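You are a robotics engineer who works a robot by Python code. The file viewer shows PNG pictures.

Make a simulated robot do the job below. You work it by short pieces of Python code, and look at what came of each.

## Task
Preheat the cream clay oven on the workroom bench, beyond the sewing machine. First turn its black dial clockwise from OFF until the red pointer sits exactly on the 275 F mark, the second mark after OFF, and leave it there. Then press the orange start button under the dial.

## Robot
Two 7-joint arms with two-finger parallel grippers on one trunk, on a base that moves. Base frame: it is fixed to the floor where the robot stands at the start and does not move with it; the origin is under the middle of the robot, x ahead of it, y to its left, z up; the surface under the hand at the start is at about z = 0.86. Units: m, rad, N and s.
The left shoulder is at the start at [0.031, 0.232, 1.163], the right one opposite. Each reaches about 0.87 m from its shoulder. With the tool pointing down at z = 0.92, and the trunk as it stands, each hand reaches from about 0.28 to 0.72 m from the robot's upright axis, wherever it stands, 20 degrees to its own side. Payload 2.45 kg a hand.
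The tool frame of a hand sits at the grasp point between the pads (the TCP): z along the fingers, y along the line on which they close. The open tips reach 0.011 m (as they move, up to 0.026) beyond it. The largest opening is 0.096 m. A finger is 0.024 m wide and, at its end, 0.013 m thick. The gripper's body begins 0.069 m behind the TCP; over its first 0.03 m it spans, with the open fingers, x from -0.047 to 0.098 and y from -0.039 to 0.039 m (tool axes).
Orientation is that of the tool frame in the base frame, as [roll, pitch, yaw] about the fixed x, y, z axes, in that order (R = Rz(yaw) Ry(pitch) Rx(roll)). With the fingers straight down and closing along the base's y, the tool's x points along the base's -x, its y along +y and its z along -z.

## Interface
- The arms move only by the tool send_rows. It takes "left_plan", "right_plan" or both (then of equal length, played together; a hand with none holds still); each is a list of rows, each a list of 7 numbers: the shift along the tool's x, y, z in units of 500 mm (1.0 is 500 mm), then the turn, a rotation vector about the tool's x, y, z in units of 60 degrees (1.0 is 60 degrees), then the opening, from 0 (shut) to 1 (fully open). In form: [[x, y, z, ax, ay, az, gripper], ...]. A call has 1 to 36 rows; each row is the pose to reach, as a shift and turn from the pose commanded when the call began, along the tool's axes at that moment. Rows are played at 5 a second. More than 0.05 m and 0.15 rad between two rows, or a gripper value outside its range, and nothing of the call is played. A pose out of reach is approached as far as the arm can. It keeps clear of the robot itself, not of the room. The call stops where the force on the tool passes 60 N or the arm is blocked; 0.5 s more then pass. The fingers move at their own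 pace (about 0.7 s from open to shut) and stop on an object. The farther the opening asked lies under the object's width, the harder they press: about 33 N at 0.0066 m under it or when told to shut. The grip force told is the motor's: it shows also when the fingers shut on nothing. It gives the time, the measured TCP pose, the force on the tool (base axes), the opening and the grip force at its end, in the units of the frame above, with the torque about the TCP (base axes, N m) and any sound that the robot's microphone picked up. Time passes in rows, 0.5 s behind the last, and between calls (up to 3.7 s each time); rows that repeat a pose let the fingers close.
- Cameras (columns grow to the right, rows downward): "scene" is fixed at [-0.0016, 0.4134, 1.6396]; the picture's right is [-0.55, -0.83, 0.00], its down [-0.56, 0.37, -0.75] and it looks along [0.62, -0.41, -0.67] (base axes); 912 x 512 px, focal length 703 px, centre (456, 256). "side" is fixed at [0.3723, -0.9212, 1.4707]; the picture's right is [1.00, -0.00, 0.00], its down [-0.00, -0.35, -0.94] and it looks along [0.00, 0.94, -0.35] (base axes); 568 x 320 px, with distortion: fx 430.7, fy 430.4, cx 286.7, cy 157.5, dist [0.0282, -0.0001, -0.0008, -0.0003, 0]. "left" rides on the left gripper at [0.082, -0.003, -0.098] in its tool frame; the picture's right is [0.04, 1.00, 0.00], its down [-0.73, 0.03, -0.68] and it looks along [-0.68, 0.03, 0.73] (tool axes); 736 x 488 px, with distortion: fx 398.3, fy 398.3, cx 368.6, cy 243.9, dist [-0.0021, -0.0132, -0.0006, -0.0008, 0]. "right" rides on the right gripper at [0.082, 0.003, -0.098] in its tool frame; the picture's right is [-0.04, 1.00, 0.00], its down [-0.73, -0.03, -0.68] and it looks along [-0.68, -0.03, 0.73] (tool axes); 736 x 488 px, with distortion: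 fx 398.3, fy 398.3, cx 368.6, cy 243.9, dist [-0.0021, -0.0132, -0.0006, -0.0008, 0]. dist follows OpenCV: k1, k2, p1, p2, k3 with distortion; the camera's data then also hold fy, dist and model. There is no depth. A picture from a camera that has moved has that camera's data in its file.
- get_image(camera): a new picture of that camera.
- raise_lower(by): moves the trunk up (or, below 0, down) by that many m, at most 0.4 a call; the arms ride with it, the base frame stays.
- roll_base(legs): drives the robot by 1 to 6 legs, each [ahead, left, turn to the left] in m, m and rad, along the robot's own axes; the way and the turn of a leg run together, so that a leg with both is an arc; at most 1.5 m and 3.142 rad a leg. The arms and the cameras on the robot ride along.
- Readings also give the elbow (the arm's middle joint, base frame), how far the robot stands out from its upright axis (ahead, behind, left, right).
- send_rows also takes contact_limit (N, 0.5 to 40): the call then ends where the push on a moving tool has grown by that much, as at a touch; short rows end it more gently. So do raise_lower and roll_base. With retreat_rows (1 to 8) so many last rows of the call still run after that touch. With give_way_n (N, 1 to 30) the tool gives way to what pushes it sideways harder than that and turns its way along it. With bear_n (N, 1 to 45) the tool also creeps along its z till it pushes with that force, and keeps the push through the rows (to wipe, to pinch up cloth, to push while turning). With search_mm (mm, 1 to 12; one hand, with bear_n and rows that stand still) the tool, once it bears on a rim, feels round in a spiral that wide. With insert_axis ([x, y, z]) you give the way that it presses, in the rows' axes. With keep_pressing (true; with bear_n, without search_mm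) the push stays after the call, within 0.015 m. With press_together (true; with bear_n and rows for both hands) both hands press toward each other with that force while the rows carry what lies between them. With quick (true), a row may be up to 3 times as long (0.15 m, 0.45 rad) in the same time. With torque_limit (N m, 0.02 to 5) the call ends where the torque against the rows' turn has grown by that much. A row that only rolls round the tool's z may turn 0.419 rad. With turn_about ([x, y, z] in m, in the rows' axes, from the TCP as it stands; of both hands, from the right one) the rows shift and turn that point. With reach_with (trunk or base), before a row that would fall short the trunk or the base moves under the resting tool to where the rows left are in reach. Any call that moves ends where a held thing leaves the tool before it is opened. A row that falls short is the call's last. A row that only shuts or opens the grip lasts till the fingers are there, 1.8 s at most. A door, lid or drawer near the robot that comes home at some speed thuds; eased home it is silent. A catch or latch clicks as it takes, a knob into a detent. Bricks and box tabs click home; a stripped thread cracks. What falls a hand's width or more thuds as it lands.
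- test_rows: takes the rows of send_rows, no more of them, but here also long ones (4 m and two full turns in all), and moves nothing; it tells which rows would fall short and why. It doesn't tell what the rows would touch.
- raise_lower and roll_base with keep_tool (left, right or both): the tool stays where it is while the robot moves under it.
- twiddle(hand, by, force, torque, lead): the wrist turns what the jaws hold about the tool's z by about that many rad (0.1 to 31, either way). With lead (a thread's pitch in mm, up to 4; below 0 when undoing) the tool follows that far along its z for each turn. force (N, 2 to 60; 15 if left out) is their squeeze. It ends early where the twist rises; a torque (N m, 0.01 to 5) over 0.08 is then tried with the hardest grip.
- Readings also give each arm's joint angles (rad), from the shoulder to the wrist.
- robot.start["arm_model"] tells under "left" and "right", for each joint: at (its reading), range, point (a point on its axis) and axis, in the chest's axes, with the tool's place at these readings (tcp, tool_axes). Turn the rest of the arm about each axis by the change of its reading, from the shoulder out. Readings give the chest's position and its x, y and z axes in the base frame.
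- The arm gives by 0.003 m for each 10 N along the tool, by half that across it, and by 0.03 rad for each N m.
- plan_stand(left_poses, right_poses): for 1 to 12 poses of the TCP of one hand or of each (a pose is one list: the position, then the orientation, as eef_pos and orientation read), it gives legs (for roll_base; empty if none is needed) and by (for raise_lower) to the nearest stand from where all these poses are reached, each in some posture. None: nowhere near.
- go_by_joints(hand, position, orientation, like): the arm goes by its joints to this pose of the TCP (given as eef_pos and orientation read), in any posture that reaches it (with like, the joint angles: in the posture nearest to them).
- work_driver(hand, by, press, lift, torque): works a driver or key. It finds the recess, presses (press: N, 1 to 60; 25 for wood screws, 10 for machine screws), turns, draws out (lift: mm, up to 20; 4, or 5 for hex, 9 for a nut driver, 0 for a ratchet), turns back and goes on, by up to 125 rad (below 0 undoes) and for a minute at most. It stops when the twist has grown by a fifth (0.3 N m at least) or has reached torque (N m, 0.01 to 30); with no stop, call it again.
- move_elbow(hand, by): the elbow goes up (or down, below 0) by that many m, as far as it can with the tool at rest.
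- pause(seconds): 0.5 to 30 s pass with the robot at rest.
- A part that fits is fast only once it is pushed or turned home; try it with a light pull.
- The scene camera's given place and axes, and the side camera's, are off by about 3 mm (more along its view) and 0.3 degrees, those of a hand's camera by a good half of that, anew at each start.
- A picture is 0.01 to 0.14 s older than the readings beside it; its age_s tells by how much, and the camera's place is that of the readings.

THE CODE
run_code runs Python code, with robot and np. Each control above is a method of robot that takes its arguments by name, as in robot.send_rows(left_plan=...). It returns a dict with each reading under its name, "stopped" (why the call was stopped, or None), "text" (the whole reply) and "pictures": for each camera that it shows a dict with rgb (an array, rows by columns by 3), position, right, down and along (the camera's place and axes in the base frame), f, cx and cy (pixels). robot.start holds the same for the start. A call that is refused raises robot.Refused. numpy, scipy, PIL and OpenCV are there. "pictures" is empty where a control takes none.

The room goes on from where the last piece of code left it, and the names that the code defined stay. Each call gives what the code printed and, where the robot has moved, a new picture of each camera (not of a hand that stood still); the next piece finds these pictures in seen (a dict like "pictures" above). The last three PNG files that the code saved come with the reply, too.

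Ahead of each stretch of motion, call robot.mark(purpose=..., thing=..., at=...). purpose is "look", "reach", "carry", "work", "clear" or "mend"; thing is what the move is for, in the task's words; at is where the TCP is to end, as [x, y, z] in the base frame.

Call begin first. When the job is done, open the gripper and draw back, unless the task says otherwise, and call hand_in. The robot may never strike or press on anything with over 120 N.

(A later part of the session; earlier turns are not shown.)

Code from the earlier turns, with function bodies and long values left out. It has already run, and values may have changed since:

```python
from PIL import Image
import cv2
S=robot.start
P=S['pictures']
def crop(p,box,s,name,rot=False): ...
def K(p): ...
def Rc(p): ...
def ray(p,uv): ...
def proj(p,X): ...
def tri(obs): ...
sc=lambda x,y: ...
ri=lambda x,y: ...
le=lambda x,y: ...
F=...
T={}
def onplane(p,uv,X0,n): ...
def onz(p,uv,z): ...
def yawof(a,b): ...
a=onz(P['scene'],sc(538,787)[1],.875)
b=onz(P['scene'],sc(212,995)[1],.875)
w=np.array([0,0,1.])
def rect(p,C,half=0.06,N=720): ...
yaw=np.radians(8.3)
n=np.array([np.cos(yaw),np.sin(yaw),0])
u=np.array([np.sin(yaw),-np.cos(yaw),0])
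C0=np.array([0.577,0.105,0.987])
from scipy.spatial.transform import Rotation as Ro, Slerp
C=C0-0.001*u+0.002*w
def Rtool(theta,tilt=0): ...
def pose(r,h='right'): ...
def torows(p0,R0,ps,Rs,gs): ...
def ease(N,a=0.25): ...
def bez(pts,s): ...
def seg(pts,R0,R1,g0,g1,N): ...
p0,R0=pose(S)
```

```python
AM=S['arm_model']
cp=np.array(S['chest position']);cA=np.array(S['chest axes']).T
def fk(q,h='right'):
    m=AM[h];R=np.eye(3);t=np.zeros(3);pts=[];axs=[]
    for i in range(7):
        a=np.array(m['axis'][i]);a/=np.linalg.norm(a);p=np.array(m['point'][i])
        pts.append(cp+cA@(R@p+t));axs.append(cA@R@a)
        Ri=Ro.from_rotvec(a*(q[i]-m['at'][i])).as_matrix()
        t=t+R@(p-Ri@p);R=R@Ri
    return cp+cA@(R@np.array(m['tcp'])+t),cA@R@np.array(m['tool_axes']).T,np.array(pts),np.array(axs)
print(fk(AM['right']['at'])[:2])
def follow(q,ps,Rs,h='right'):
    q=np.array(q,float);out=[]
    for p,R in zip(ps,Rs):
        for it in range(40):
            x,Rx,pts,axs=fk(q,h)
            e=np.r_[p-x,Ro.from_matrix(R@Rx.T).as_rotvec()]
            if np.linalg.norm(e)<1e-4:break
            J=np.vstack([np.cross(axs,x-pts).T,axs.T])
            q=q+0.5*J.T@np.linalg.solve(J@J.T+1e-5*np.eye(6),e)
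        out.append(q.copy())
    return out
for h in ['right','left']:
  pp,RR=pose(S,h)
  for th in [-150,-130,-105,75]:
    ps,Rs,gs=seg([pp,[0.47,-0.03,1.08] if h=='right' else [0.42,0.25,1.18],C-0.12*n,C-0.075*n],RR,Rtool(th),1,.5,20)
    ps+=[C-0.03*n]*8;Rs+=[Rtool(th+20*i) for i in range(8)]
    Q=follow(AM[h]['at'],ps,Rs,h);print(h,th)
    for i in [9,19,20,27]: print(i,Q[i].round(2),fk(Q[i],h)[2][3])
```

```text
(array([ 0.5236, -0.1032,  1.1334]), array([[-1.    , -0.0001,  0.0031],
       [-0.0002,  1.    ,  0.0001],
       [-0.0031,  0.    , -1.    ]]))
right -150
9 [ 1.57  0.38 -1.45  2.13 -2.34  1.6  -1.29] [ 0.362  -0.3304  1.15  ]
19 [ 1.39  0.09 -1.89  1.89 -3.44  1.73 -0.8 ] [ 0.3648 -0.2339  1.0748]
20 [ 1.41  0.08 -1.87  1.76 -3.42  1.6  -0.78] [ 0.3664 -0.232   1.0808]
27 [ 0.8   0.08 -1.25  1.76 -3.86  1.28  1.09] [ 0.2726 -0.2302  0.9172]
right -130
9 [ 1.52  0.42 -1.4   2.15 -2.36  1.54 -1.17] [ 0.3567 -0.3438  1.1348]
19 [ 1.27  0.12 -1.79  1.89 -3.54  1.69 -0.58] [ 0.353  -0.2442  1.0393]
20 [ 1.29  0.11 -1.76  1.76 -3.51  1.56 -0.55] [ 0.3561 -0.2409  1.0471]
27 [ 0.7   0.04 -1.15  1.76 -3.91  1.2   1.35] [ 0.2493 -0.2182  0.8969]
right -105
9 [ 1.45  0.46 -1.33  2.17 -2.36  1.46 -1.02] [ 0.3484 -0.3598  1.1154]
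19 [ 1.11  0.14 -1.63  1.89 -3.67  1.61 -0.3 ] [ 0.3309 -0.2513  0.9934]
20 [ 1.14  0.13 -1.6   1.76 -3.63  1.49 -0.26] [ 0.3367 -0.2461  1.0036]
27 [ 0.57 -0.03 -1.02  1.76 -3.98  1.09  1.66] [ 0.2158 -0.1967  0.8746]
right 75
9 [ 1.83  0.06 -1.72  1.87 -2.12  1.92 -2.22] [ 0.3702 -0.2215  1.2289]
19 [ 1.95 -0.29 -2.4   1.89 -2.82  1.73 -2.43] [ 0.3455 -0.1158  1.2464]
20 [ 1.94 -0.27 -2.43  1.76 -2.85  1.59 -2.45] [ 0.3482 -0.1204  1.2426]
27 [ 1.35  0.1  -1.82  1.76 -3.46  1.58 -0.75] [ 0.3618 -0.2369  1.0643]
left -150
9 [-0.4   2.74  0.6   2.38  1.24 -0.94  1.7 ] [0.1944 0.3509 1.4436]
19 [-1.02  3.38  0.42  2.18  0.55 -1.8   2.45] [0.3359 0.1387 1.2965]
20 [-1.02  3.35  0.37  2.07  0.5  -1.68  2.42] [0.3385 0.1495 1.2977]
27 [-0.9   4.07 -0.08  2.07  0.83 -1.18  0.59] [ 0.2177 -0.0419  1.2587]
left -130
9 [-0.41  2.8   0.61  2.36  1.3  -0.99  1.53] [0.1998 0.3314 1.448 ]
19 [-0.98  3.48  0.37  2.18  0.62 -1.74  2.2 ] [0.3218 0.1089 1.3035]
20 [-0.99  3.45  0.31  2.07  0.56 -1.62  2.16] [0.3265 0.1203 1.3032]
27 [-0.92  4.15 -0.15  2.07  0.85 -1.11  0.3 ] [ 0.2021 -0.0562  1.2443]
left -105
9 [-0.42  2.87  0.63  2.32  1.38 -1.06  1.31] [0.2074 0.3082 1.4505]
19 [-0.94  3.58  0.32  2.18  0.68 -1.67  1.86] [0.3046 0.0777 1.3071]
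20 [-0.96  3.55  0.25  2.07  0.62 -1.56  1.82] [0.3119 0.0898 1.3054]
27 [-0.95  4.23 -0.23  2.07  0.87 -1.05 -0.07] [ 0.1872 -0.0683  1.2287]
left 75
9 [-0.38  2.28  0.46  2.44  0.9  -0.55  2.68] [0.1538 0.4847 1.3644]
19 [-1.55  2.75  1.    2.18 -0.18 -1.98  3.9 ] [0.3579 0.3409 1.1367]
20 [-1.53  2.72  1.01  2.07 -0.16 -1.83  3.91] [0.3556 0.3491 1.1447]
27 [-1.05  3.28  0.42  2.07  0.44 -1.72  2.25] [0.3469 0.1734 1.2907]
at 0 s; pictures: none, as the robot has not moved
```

```python
from scipy.optimize import minimize
rg=np.array(AM['right']['range'])
def best(p,R,q0,h='right'):
    def eq(z):
        x,Rx,_,_=fk(z[:7],h);return np.r_[p-x,Ro.from_matrix(R@Rx.T).as_rotvec()]
    r=minimize(lambda z:-z[7],np.r_[q0,0],constraints=[{'type':'eq','fun':eq},{'type':'ineq','fun':lambda z:np.r_[z[:7]-rg[:,0]-z[7],rg[:,1]-z[:7]-z[7]]}],method='SLSQP')
    return r.x.round(2),fk(r.x[:7],h)[2][3].round(3)
q0=[1.94,-0.27,-2.43,1.76,-2.85,1.59,0.7]
for sh in [(0,0,0),(0,0,.1),(0,0,.2),(0,0,-.1),(0,.15,0),(0,.3,0),(-.1,0,0)]:
    print(sh,best(C-0.03*n-np.array(sh),Rtool(-105),q0))
print('pre',best(C-0.08*n,Rtool(-105),q0))
B=C-0.054*w-0.009*n
for t in [0,10,20,30]: print('btn',t,best(B-0.026*Rtool(0,t)[:,2],Rtool(0,t),q0))
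def torows(p0,R0,ps,Rs,gs):
    out=[];prev=np.zeros(3)
    for p,R,g in zip(ps,Rs,gs):
        v=Ro.from_matrix(R0.T@R).as_rotvec();a=np.linalg.norm(v)
        if a>1e-6:
            v2=v*(a-2*np.pi)/a
            if np.linalg.norm(v2-prev)<np.linalg.norm(v-prev):v=v2
        prev=v
        out.append(list(map(float,np.r_[R0.T@(p-p0)/0.5,v/np.radians(60),np.clip(g,0,1)])))
    return out
for th in [-105,-120,-135,-150]:
    ps,Rs,gs=seg([p0,[0.47,-0.03,1.08],C-0.12*n,C-0.075*n],R0,Rtool(th),1,.5,20)
    ps+=[C-0.03*n]*8;Rs+=[Rtool(th+21*i) for i in range(8)];gs+=[.5]*8
    r=robot.test_rows(right_plan=torows(p0,R0,ps,Rs,gs));print(th,r['text'])
```

```text
(0, 0, 0) (array([ 1.99, -0.33, -2.48,  1.76, -2.79,  1.57,  0.76,  0.07]), array([ 0.338, -0.104,  1.254]))
(0, 0, 0.1) (array([ 1.7 , -0.38, -2.61,  1.55, -2.9 ,  1.6 ,  0.8 , -0.04]), array([ 0.346, -0.092,  1.162]))
(0, 0, 0.2) (array([ 1.39, -0.4 , -2.72,  1.23, -3.02,  1.55,  0.8 , -0.16]), array([ 0.329, -0.088,  1.064]))
(0, 0, -0.1) (array([ 2.22, -0.23, -2.33,  1.87, -2.69,  1.48,  0.66,  0.17]), array([ 0.316, -0.133,  1.331]))
(0, 0.15, 0) (array([ 2.08, -0.1 , -2.71,  2.08, -3.01,  1.64,  0.98, -0.15]), array([ 0.35 , -0.186,  1.288]))
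(0, 0.3, 0) (array([ 2.14,  0.12, -3.05,  2.19, -3.35,  1.65,  1.15, -0.49]), array([ 0.344, -0.272,  1.304]))
(-0.1, 0, 0) (array([ 1.91, -0.3 , -2.56,  1.42, -2.85,  1.28,  0.72,  0.01]), array([ 0.349, -0.114,  1.23 ]))
pre (array([ 1.98, -0.32, -2.42,  1.91, -2.78,  1.73,  0.76,  0.08]), array([ 0.339, -0.105,  1.255]))
btn 0 (array([ 1.84, -0.36, -2.55,  1.67, -2.85,  1.61,  2.62,  0.02]), array([ 0.345, -0.094,  1.207]))
btn 10 (array([ 1.91, -0.29, -2.45,  1.74, -2.75,  1.46,  2.54,  0.11]), array([ 0.348, -0.115,  1.233]))
btn 20 (array([ 1.94, -0.19, -2.34,  1.77, -2.65,  1.32,  2.38,  0.21]), array([ 0.355, -0.145,  1.246]))
btn 30 (array([ 1.89, -0.07, -2.17,  1.75, -2.53,  1.23,  2.13,  0.33]), array([ 0.365, -0.183,  1.237]))
-105 right hand would fall short: row 28 (row 28: joint 5, 7 at its end (1 is at the shoulder); short by 0.001 m and 0.314 rad; another posture of the arm reaches the last pose; with reach_with the robot looks for a place from which the rows are in reach)
-120 every row is in reach
-135 every row is in reach
-150 every row is in reach
at 0 s; pictures: scene, side
```

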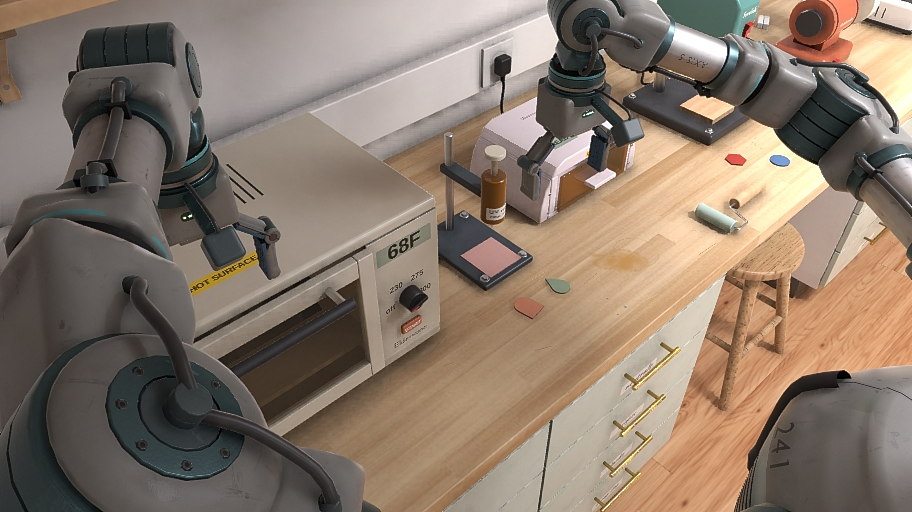

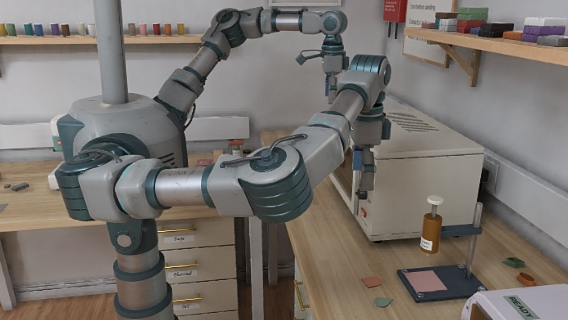

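```python
cmd=[p0,R0,1.0]
def play(ps,Rs,gs,**kw):
    r=robot.send_rows(right_plan=torows(cmd[0],cmd[1],ps,Rs,gs),**kw)
    if r['stopped']: cmd[0],cmd[1]=pose(r)
    else: cmd[0],cmd[1]=ps[-1],Rs[-1]
    cmd[2]=gs[-1]
    print(r['text']);return r
TH0=-135
pre=C-0.075*n
robot.mark(purpose='reach',thing='black dial of the clay oven',at=list(map(float,C-0.031*n)))
ps,Rs,gs=seg([p0,[0.48,-0.03,1.08],C-0.115*n+0.005*w,pre],R0,Rtool(TH0),1,.48,18)
r=play(ps,Rs,gs)
p,R=pose(r);print(p-pre,Ro.from_matrix(R@Rtool(TH0).T).as_rotvec())
```

```text
clock: 4.7
left_eef_pos: [0.5031, 0.3426, 1.197]
left_orientation: [-3.139, -0.002, 3.14]
left_ft_force: [-0.4, -0.4, -0.6]
left_wrist_torque: [0.0, -0.02, 0.01]
left_grip_width: 0.0962
left_grasp_force: 0.1
left_joint angles: [-0.49, 2.452, 0.644, 1.435, 2.299, -1.573, 0.38]
left_elbow: [0.1981, 0.438, 1.387]
right_eef_pos: [0.5023, 0.0926, 0.99]
right_orientation: [1.569, 0.786, 1.714]
right_ft_force: [0.0, -0.2, 0.3]
right_wrist_torque: [0.0, -0.01, 0.0]
right_grip_width: 0.0466
right_grasp_force: 0.0
right_joint angles: [1.943, -0.246, -2.374, 1.927, -2.857, 1.754, 0.157]
right_elbow: [0.3504, -0.1268, 1.2425]
right joints allow a turn about the tool's z of: [2.793, -3.316]
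trunk travel left (down, up): [-0.331, 0.236]
robot x, y, heading: [0.0023, -0.0007, -0.001]
stands out: [0.552, 0.277, 0.52, 0.297]
chest position: [0.0148, 0.002, 1.1618]
chest axes: [[0.9984, -0.0001, -0.0573], [0.0, 1.0, -0.0027], [0.0573, 0.0027, 0.9984]]
[-0.0003 -0.0026  0.001 ] [-0.0004 -0.0013 -0.0004]
at 5 s; pictures: scene, right, side
```

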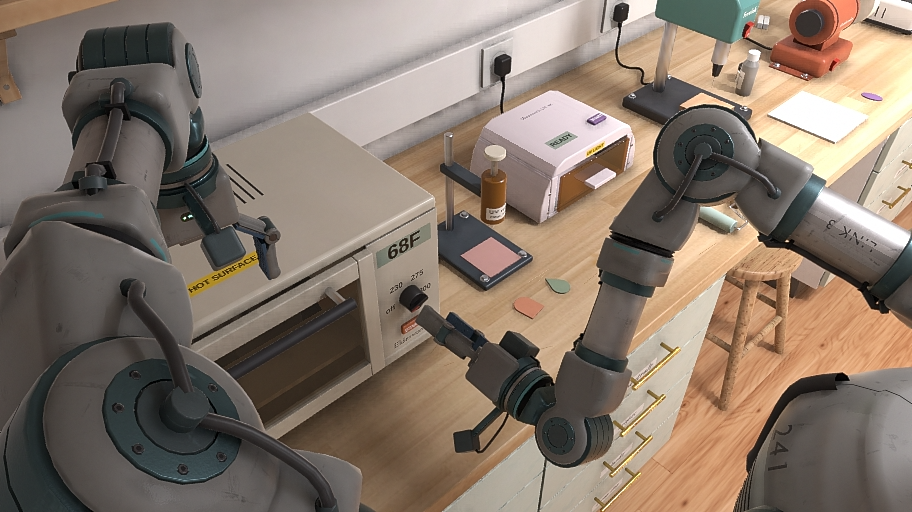

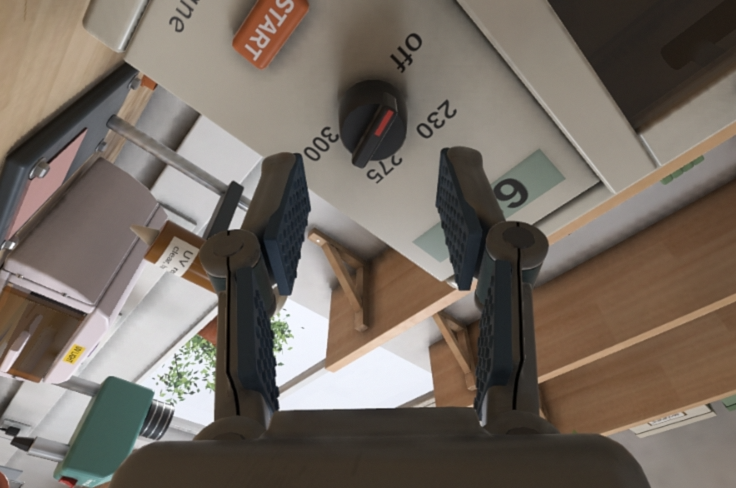

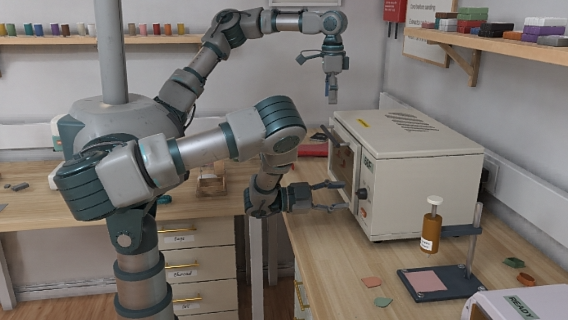

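```python
P1=dict(seen)
g=robot.get_image(camera='right');print(g['text']);print(P1['right']['position'],g['pictures']['right']['position'],r['pictures']['right']['position'] if r['pictures'] else None)
def cross(im):
    im=im.copy();N=im.shape[0];im[N//2,::4]=(0,255,0);im[::4,N//2]=(0,255,0);return im
def gam(im): return (255*(im/255.)**0.6).astype(np.uint8)
Image.fromarray(np.hstack([cross(gam(rect(q,C,0.06,720))) for q in [P1['right'],P['right']]])).save('a.png')
Image.fromarray(np.hstack([cross(gam(rect(q,C-0.026*n,0.06,720))) for q in [P1['right'],P['right']]])).save('b.png')
crop(P1['right'],(220,0,500,220),4,'c.png')
```

```text
taken
[0.3953 0.1368 0.9322] [0.3953 0.1368 0.9322] None
at 5 s; pictures: a.png, b.png, c.png
```

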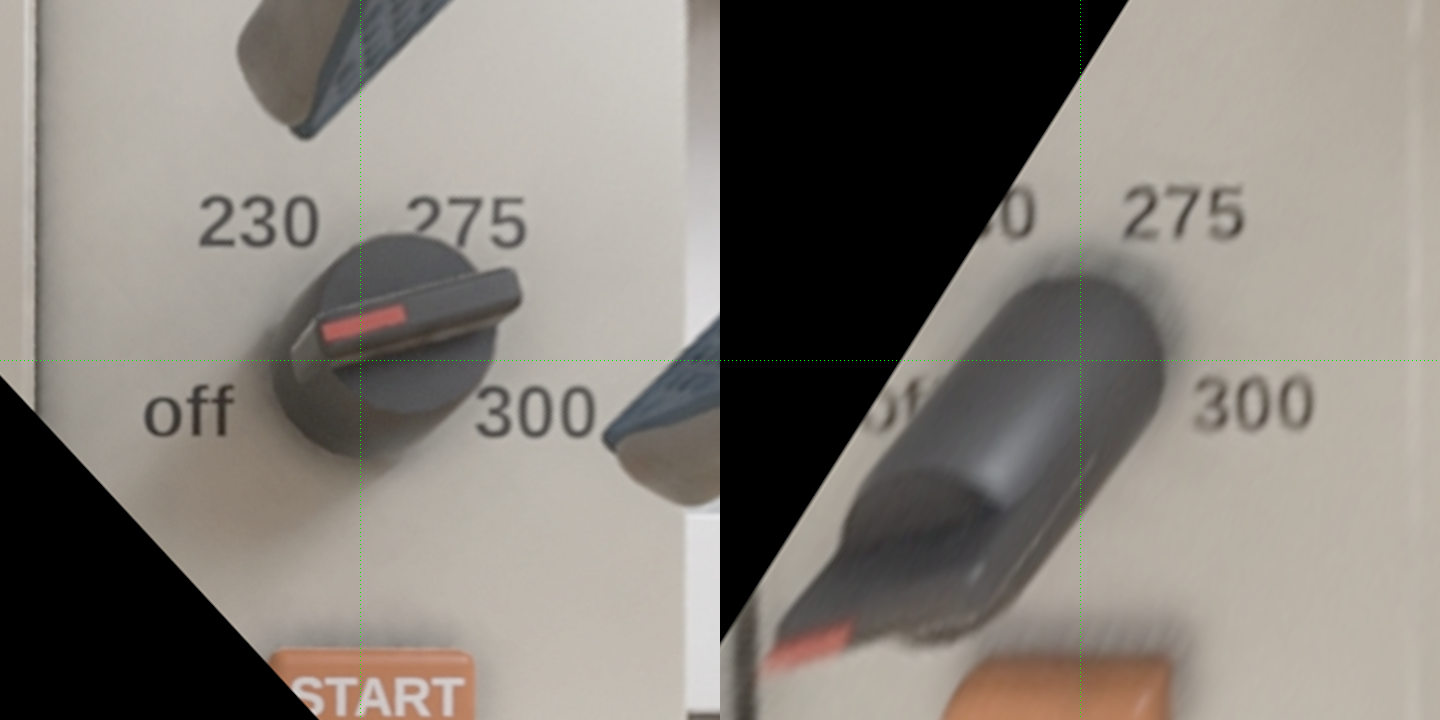

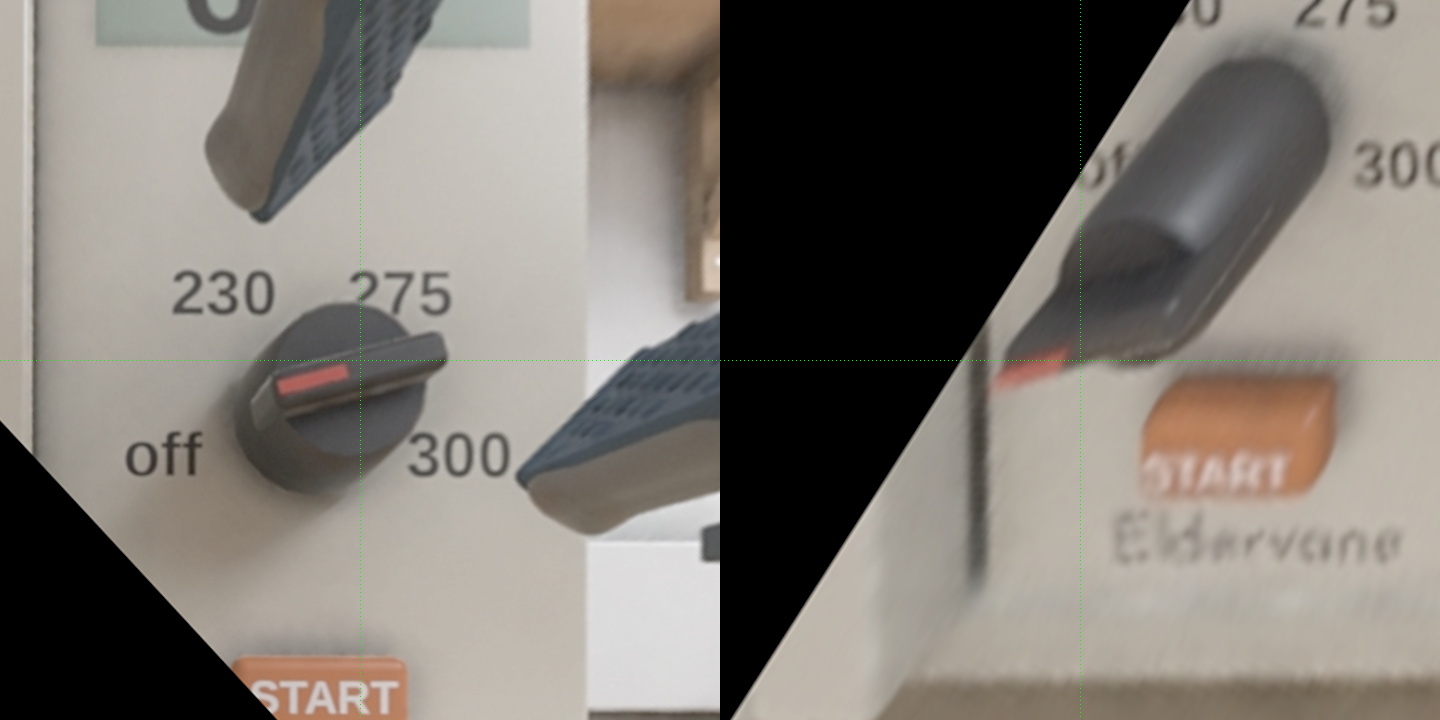

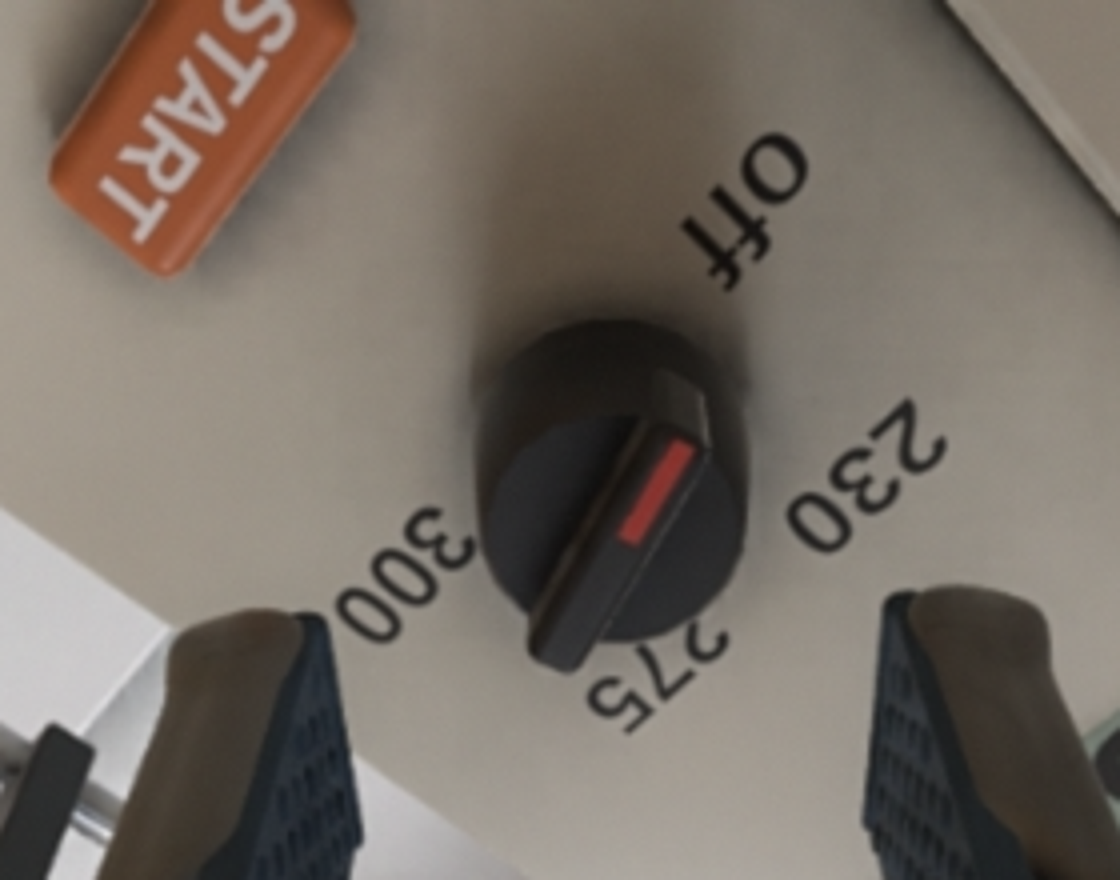

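```python
C=C+0.0006*u-0.0008*w+0.0008*n
err=p-pre
G=C-0.0305*n
robot.mark(purpose='reach',thing='black dial of the clay oven',at=list(map(float,G)))
ps,Rs,gs=seg([cmd[0],G-err],cmd[1],Rtool(TH0),.48,.42,5)
r=play(ps,Rs,gs)
p,R=pose(r);d=(p-G)@np.array([u,w,n]).T;print('off',d)
if not r['stopped'] and np.abs(d).max()<0.0012 and np.linalg.norm(r['right_ft_force'])<3:
    r=play([cmd[0]],[cmd[1]],[0.2])
    print('off',(pose(r)[0]-G)@np.array([u,w,n]).T)
```

```text
clock: 6.1
left_eef_pos: [0.503, 0.3427, 1.197]
left_orientation: [-3.139, -0.002, 3.14]
left_ft_force: [0.1, 0.0, -0.2]
left_wrist_torque: [0.01, 0.02, -0.01]
left_grip_width: 0.0962
left_grasp_force: 0.0
left_joint angles: [-0.49, 2.452, 0.644, 1.435, 2.299, -1.573, 0.382]
left_elbow: [0.1963, 0.4367, 1.3832]
right_eef_pos: [0.5466, 0.1011, 0.9869]
right_orientation: [1.571, 0.786, 1.714]
right_ft_force: [0.0, -0.1, 0.2]
right_wrist_torque: [0.03, -0.01, 0.01]
right_grip_width: 0.0408
right_grasp_force: 0.1
right_joint angles: [1.941, -0.26, -2.419, 1.78, -2.859, 1.611, 0.162]
right_elbow: [0.3507, -0.1259, 1.2437]
right joints allow a turn about the tool's z of: [2.793, -3.316]
trunk travel left (down, up): [-0.331, 0.236]
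robot x, y, heading: [0.0023, -0.0007, -0.001]
stands out: [0.577, 0.277, 0.521, 0.298]
chest position: [0.0147, 0.0021, 1.1622]
chest axes: [[0.9984, -0.0002, -0.0571], [0.0, 1.0, -0.0028], [0.0571, 0.0028, 0.9984]]
off [-0.0001 -0.0013 -0.0009]
at 6 s; pictures: scene, right, side
```

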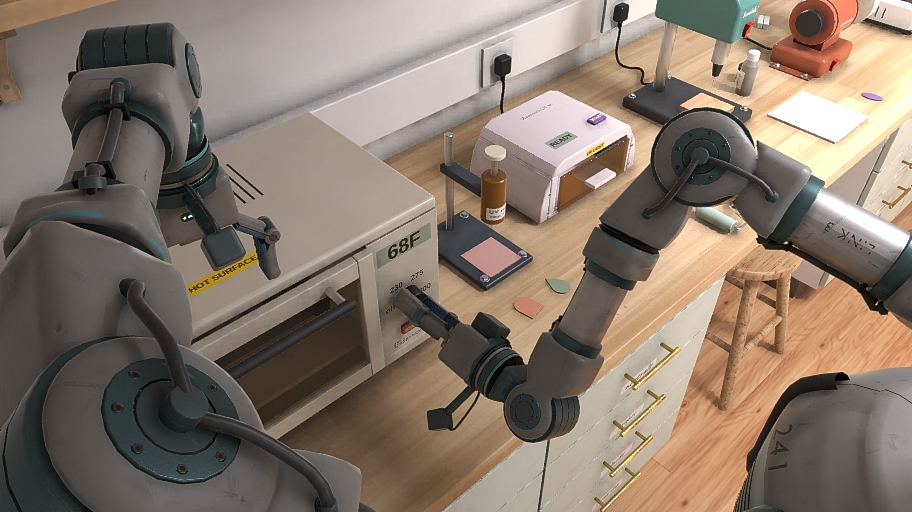

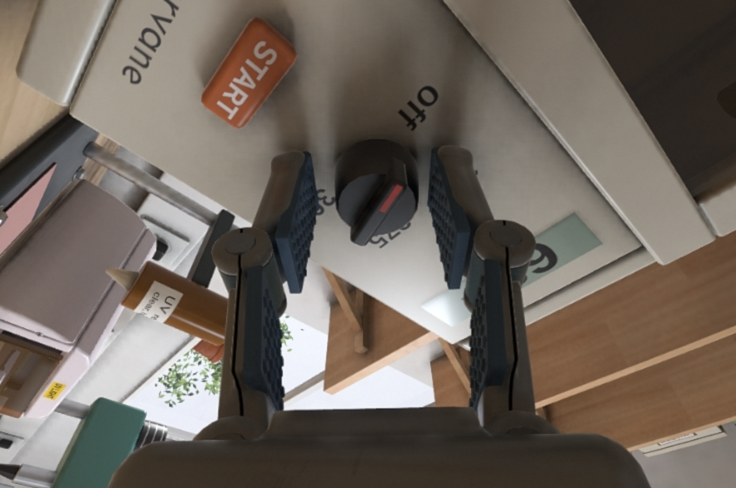

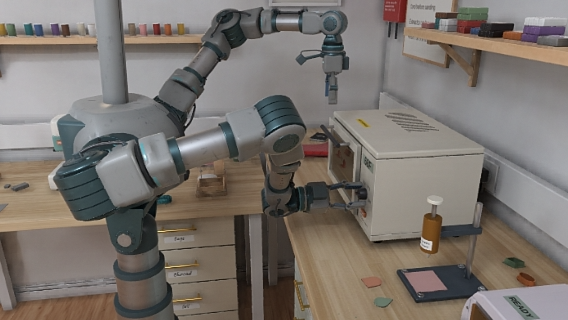

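```python
P2=dict(seen);q=P2['right']
Image.fromarray(np.hstack([cross(gam(rect(x,C,0.07,700))) for x in [q,P1['right']]])).save('a.png')
Image.fromarray(np.hstack([cross(gam(rect(x,C-0.009*n-0.054*w,0.035,700))) for x in [q,P['right']]])).save('b.png')
for uv,s in [((306,152),-1),((437,146),1)]:
    X=onplane(q,uv,p+R[:,1]*s*0.0214,R[:,1]);print(R.T@(X-p))
print(proj(q,[p+R[:,2]*z for z in [0,0.01,0.02,0.03]]))
Image.fromarray(gam(q['rgb'])).crop((250,110,490,310)).resize((1200,1000),Image.BICUBIC).save('c.png')
```

```text
[ 0.0112 -0.0214  0.0227]
[0.0185 0.0214 0.0106]
[[369.6227 216.9663]
 [369.5367 198.3542]
 [369.4584 181.6648]
 [369.3869 166.6156]]
at 6 s; pictures: a.png, b.png, c.png
```

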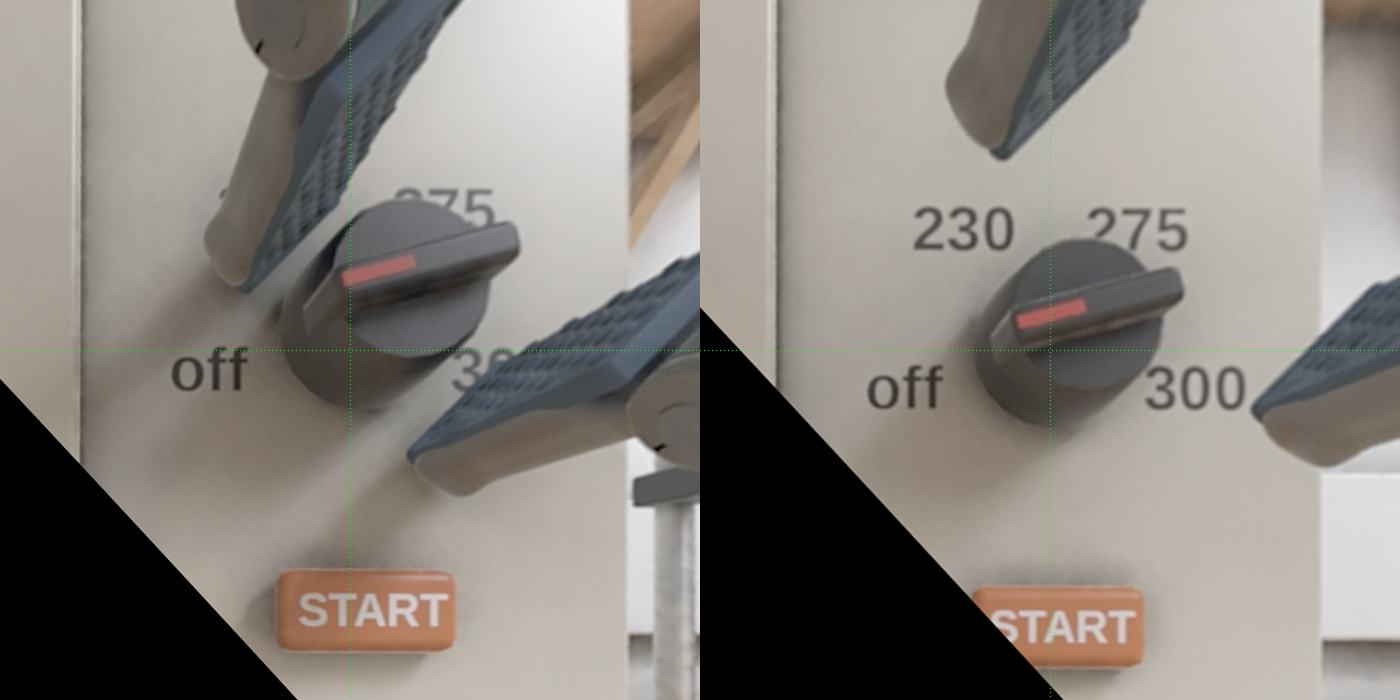

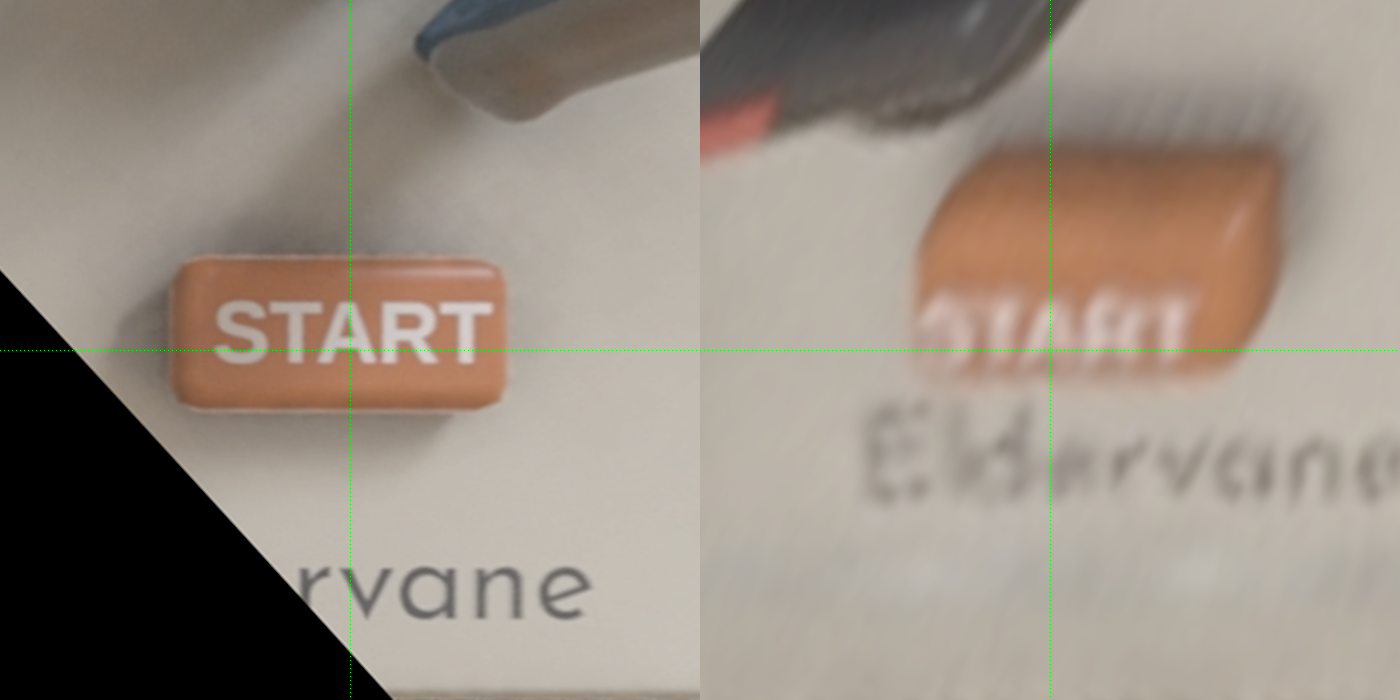

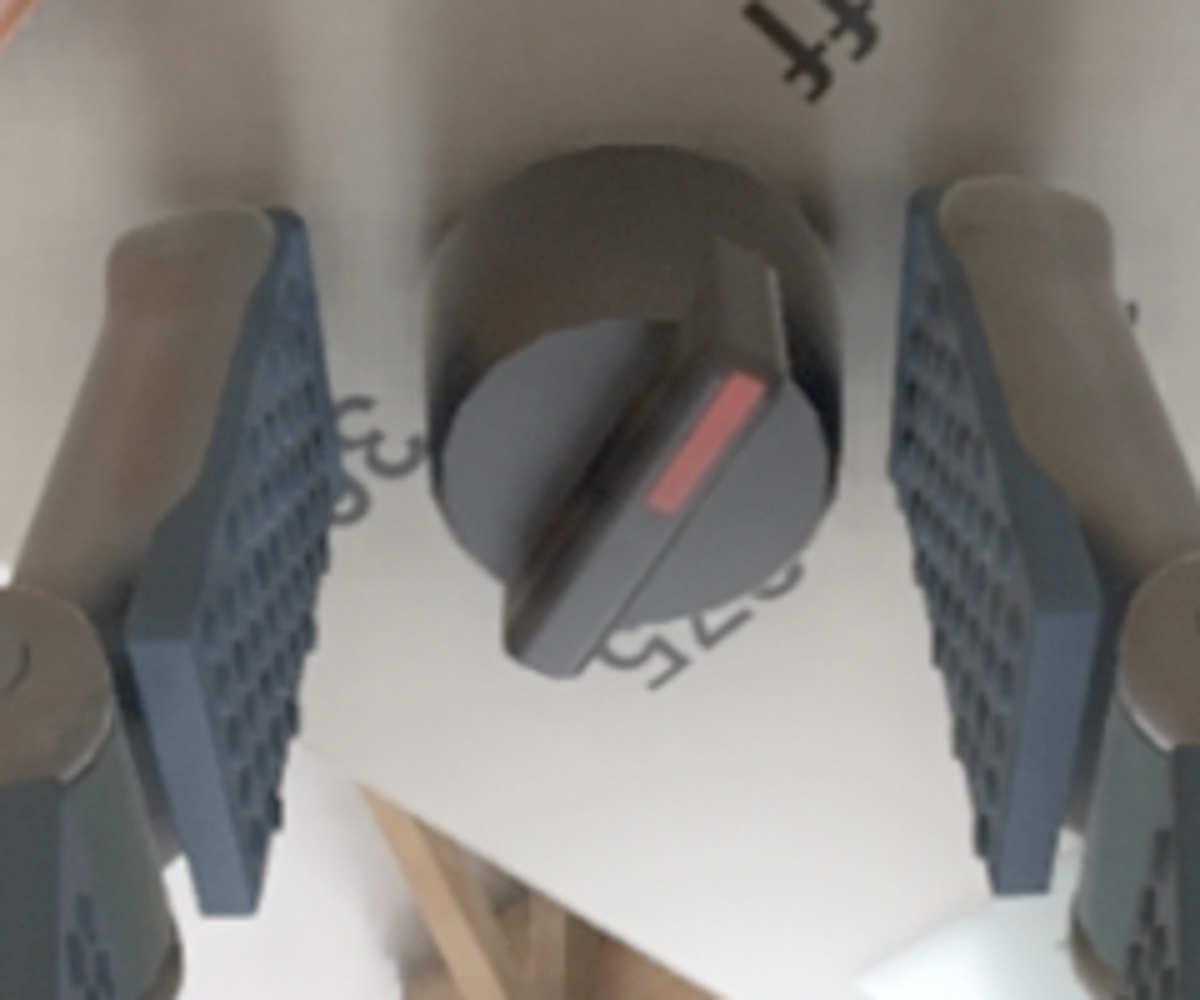

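```python
g1=g['pictures']['right'];g2=robot.get_image(camera='right')['pictures']['right']
def gray(x): return cv2.cvtColor(x['rgb'],cv2.COLOR_RGB2GRAY)
def track(a,b,pts,guess=(0,0),win=21):
    pts=np.array(pts,np.float32).reshape(-1,1,2)
    o,s,e=cv2.calcOpticalFlowPyrLK(gray(a),gray(b),pts,(pts+np.array(guess,np.float32)).copy(),winSize=(win,win),maxLevel=0,flags=cv2.OPTFLOW_USE_INITIAL_FLOW)
    return (o-pts).reshape(-1,2)
print('stale?',track(P1['right'],g1,[(405,52),(435,120)]),track(P2['right'],g2,[(420,105),(250,70)]))
for x in [P1['right'],g1,P2['right'],g2]: print(x['position'],x['right'],x['down'],x['along'],x['age_s'])
pA=np.array([0.5023,0.0926,0.99]);pB=p
cam=np.array([0.082,0.003,-0.098])
print('cam expected',pA+R@cam,pB+R@cam)
for k,pts,gs_ in [('scene',[(466,440),(520,385)],(-27,-21)),('side',[(298,197),(286,199)],(19,0))]:
    print(k,'seen',track(P1[k],P2[k],pts,gs_,17))
    for off in [cam,np.array([0,0,-0.12])]:
        a=proj(P1[k],pA+R@off)[0];b=proj(P1[k],pB+R@off)[0];print('  pred',a,b-a)
print('oven',track(P['scene'],P2['scene'],[(403,245),(332,295)]))
```

```text
stale? [[-0.0403  0.0116]
 [ 0.003  -0.0024]] [[-0.0122 -0.0015]
 [-0.0103 -0.0125]]
[0.3953 0.1368 0.9322] [-0.0987  0.6713  0.7345] [-0.5927 -0.6326  0.4985] [ 0.7994 -0.3862  0.4603] 0.032
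[0.3953 0.1368 0.9322] [-0.0987  0.6713  0.7345] [-0.5927 -0.6326  0.4985] [ 0.7994 -0.3862  0.4603] 0.032
[0.4399 0.1449 0.9322] [-0.0976  0.6718  0.7343] [-0.595  -0.6308  0.4981] [ 0.7978 -0.3883  0.4612] 0.036
[0.4399 0.1449 0.9322] [-0.0976  0.6718  0.7343] [-0.595  -0.6308  0.4981] [ 0.7978 -0.3883  0.4612] 0.036
cam expected [0.3967 0.1381 0.9341] [0.441  0.1466 0.931 ]
scene seen [[-27.6151 -19.0637]
 [-30.2204 -21.489 ]]
  pred [463.1583 427.6803] [-26.1632 -20.9185]
  pred [514.8261 382.0368] [-28.3822 -19.9899]
side seen [[18.4119 -0.8253]
 [17.6711 -0.7591]]
  pred [294.9616 207.2786] [15.9859 -0.403 ]
  pred [290.426  198.7889] [17.1453 -0.3626]
oven [[-0.0031 -0.0053]
 [-0.0294 -0.0575]]
at 6 s; pictures: none, as the robot has not moved
```

```python
from scipy.optimize import least_squares
Rt=cmd[1];A=np.array([u,w,n]).T
def fixed(x,pc,Rr): 
    y=dict(x);y['position']=pc+Rr@cam;return y
q0_=fixed(P['right'],p0,R0);q1=fixed(P1['right'],pre,Rt);q2=fixed(P2['right'],cmd[0],Rt)
cs=np.array([(302,213),(341,495),(908,190),(890,472)])/5+[250,110]
def res(z):
    pts=[cmd[0]+Rt@(z[:3]+np.array([sx*z[3],sy*hy,0])) for sy in(-1,1) for sx in(1,-1)]
    return (proj(q2,pts)-cs).ravel()
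for hy in [0.0204,0.021]:
    s=least_squares(res,[0,0,0.023,0.011]);print('tips',hy,s.x,s.fun)
def unrect(x,Cc,half,N,px): return proj(x,Cc+(px[0]/N*2-1)*half*u-(px[1]/N*2-1)*half*w)[0]
Cold=C-(0.0006*u-0.0008*w+0.0008*n)
o1=unrect(P1['right'],C,.07,700,(205,387));o2=unrect(P2['right'],C,.07,700,(209,368))
for dd in [-0.002,0,0.002]:
    for qq,o in [(q1,o1),(q2,o2)]:
        X=onplane(qq,o,C+dd*n,n)+0.029*u+0.0075*w;print(dd,Rt.T@(X-cmd[0]))
for nm,a0,a1,a2 in [('red_in',ri(785,347)[1],(385,305),(415,261)),('red_out',ri(884,318)[1],(318,323),(343,280)),('START',ri(440,318)[1],(363,627),(373,610))]:
    ob=[(q0_,a0),(q1,unrect(P1['right'],C,.07,700,a1)),(q2,unrect(P2['right'],C,.07,700,a2))]
    X,e=tri(ob);print(nm,Rt.T@(X-cmd[0]),(X-C)@A,e)
```

```text
tips 0.0204 [0.0027 0.001  0.0208 0.0118] [-0.4685 -0.1513  0.4977 -0.6788  0.3632  0.249  -0.3802  0.5631]
tips 0.021 [0.0003 0.001  0.0243 0.0122] [-0.4685 -0.1513  0.4977 -0.6788  0.3632  0.249  -0.3802  0.5631]
-0.002 [0.0005 0.0017 0.0278]
-0.002 [-0.0003  0.0026  0.0278]
0 [-0.0001  0.0019  0.0298]
0 [-0.0012  0.0028  0.0298]
0.002 [-0.0007  0.0021  0.0318]
0.002 [-0.0021  0.003   0.0318]
red_in [0.0022 0.0036 0.0038] [-0.0066  0.     -0.0259] [0.1, 0.5, 0.5]
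red_out [0.0123 0.0096 0.0038] [-0.0179 -0.0029 -0.026 ] [0.1, 0.6, 0.5]
START [ 0.0384 -0.0364  0.0227] [-0.0039 -0.0539 -0.0071] [0.1, 0.6, 0.7]
at 6 s; pictures: none, as the robot has not moved
```

```python
Gc=cmd[0]+0.0023*w
robot.mark(purpose='reach',thing='black dial of the clay oven',at=list(map(float,Gc)))
r=play([Gc,Gc],[Rt,Rt],[0.37,0.2])
```

```text
clock: 6.8
left_eef_pos: [0.5029, 0.3425, 1.1971]
left_orientation: [-3.139, -0.002, 3.14]
left_ft_force: [0.2, 0.1, 0.3]
left_wrist_torque: [-0.01, 0.02, 0.02]
left_grip_width: 0.0962
left_grasp_force: 0.0
left_joint angles: [-0.49, 2.452, 0.644, 1.435, 2.299, -1.573, 0.382]
left_elbow: [0.1963, 0.4367, 1.3832]
right_eef_pos: [0.5461, 0.0995, 0.99]
right_orientation: [1.572, 0.788, 1.715]
right_ft_force: [-1.0, -0.9, -1.0]
right_wrist_torque: [-0.05, 0.2, -0.17]
right_grip_width: 0.0303
right_grasp_force: 32.8
right_joint angles: [1.948, -0.257, -2.416, 1.785, -2.855, 1.609, 0.159]
right_elbow: [0.346, -0.1258, 1.2464]
right joints allow a turn about the tool's z of: [2.793, -3.316]
trunk travel left (down, up): [-0.331, 0.236]
robot x, y, heading: [0.0023, -0.0007, -0.001]
stands out: [0.576, 0.277, 0.52, 0.298]
chest position: [0.0146, 0.002, 1.1622]
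chest axes: [[0.9984, -0.0002, -0.057], [0.0, 1.0, -0.0027], [0.057, 0.0027, 0.9984]]
at 7 s; pictures: scene, right, side
```

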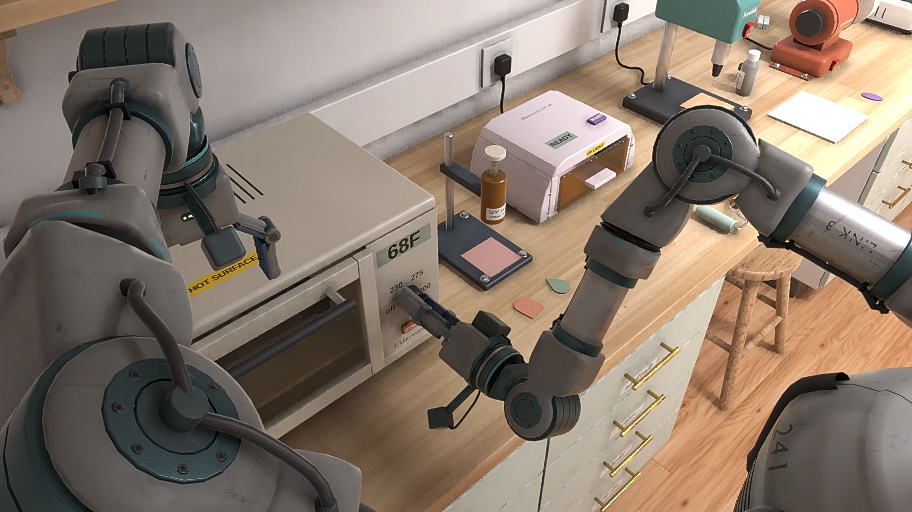

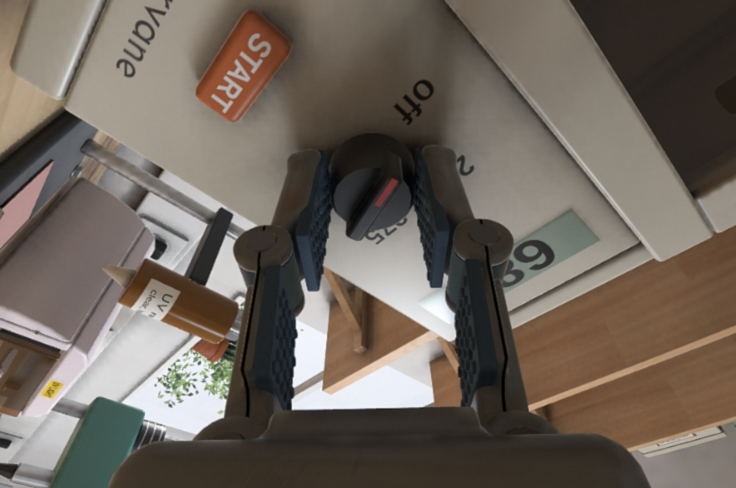

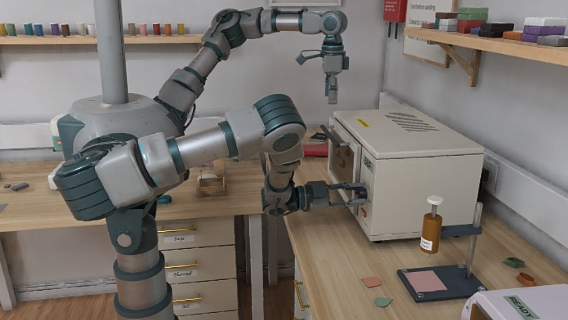

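```python
P3=dict(seen)
robot.mark(purpose='work',thing='black dial: turn clockwise to the 275 F mark',at=list(map(float,Gc)))
ss=ease(18,0.2)
r=play([Gc]*18,[Rtool(TH0+140*s) for s in ss],[0.2]*18,torque_limit=0.9)
```

```text
clock: 10.8
left_eef_pos: [0.5016, 0.3421, 1.196]
left_orientation: [-3.139, -0.002, 3.14]
left_ft_force: [0.0, -0.2, 0.1]
left_wrist_torque: [-0.02, 0.02, -0.02]
left_grip_width: 0.0962
left_grasp_force: 0.0
left_joint angles: [-0.492, 2.45, 0.644, 1.433, 2.297, -1.573, 0.379]
left_elbow: [0.1963, 0.4367, 1.3832]
right_eef_pos: [0.5457, 0.0999, 0.9908]
right_orientation: [-1.538, -1.48, -1.455]
right_ft_force: [-1.0, -3.2, 5.1]
right_wrist_torque: [0.05, -0.19, 0.16]
right_grip_width: 0.0303
right_grasp_force: 33.3
right_joint angles: [1.95, -0.255, -2.414, 1.785, -2.859, 1.609, 2.606]
right_elbow: [0.346, -0.1258, 1.2464]
right joints allow a turn about the tool's z of: [0.349, -5.76]
trunk travel left (down, up): [-0.331, 0.236]
robot x, y, heading: [0.0023, -0.0007, -0.001]
stands out: [0.576, 0.277, 0.519, 0.299]
chest position: [0.0147, 0.0024, 1.1627]
chest axes: [[0.9984, -0.0001, -0.0566], [0.0, 1.0, -0.0015], [0.0566, 0.0015, 0.9984]]
heard: click, click
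at 11 s; pictures: scene, right, side
```

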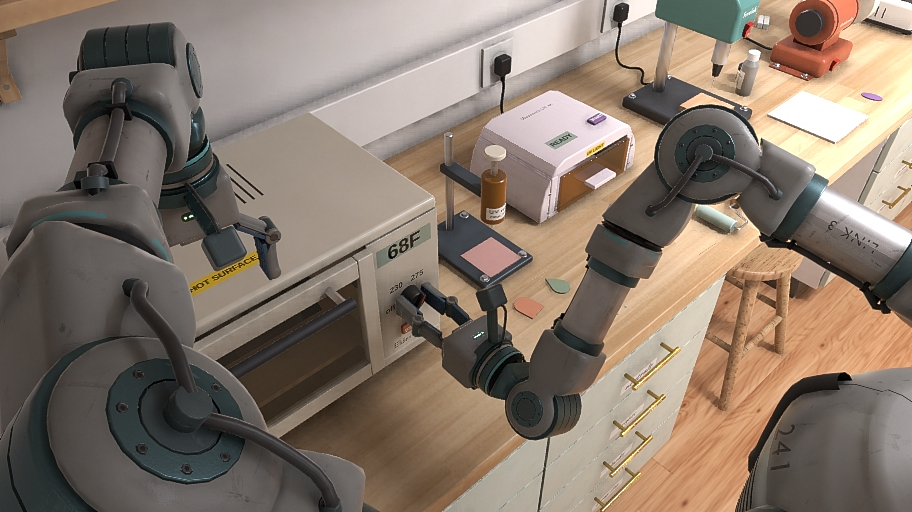

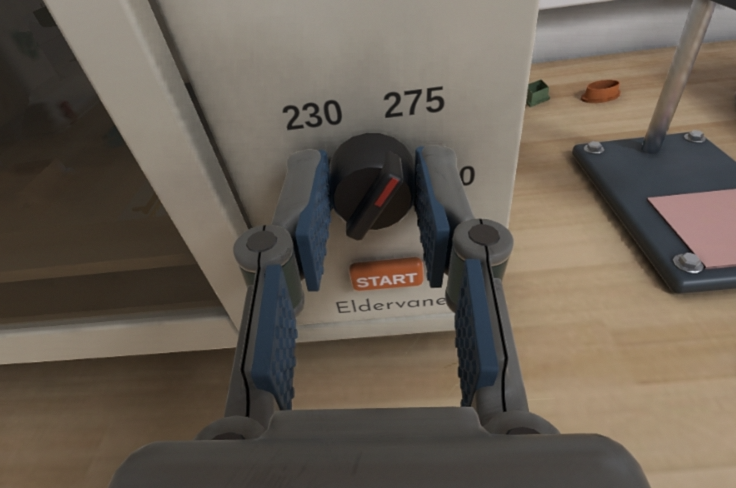

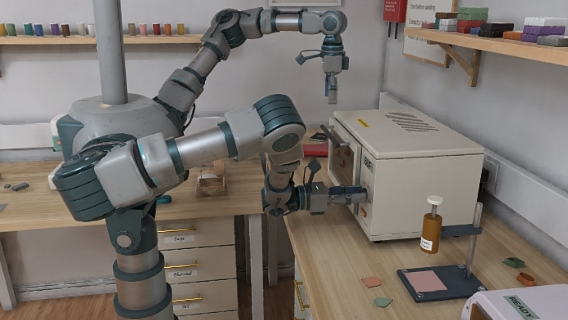

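```python
P4=dict(seen)
def ptr(x):
    im=rect(x,C-0.026*n,0.025,600).astype(float)
    red=im[...,0]-(im[...,1]+im[...,2])/2
    m=(red>0.5*np.percentile(red[100:500,100:500],99.7)).astype(np.uint8)
    k,lab,st,ce=cv2.connectedComponentsWithStats(m)
    c=[i for i in range(1,k) if st[i,4]>800];i=min(c,key=lambda i:np.linalg.norm(ce[i]-300))
    ys,xs=np.nonzero(lab==i);e,v=np.linalg.eigh(np.cov(xs,-ys));d=v[:,1]
    return np.degrees(np.arctan2(d[0],d[1]))%180
print([round(ptr(x['right']),1) for x in [P1,P2,P3,P4]])
Image.fromarray(cross(gam(rect(P4['right'],C,0.07,840)))).save('a.png')
q4=fixed(P4['right'],Gc,cmd[1])
ob=[(q0_,ri(440,318)[1]),(q1,unrect(P1['right'],C,.07,700,(363,627))),(q2,unrect(P2['right'],C,.07,700,(373,610))),(q4,(386.7,279.5))]
B,e=tri(ob);print(B,e,(B-Gc)@A)
```

```text
[np.float64(75.3), np.float64(75.2), np.float64(75.1), np.float64(35.6)]
[0.5714 0.1078 0.9347] [1.4, 1.0, 0.4, 1.8] [-0.0007 -0.0548  0.0239]
at 11 s; pictures: a.png
```

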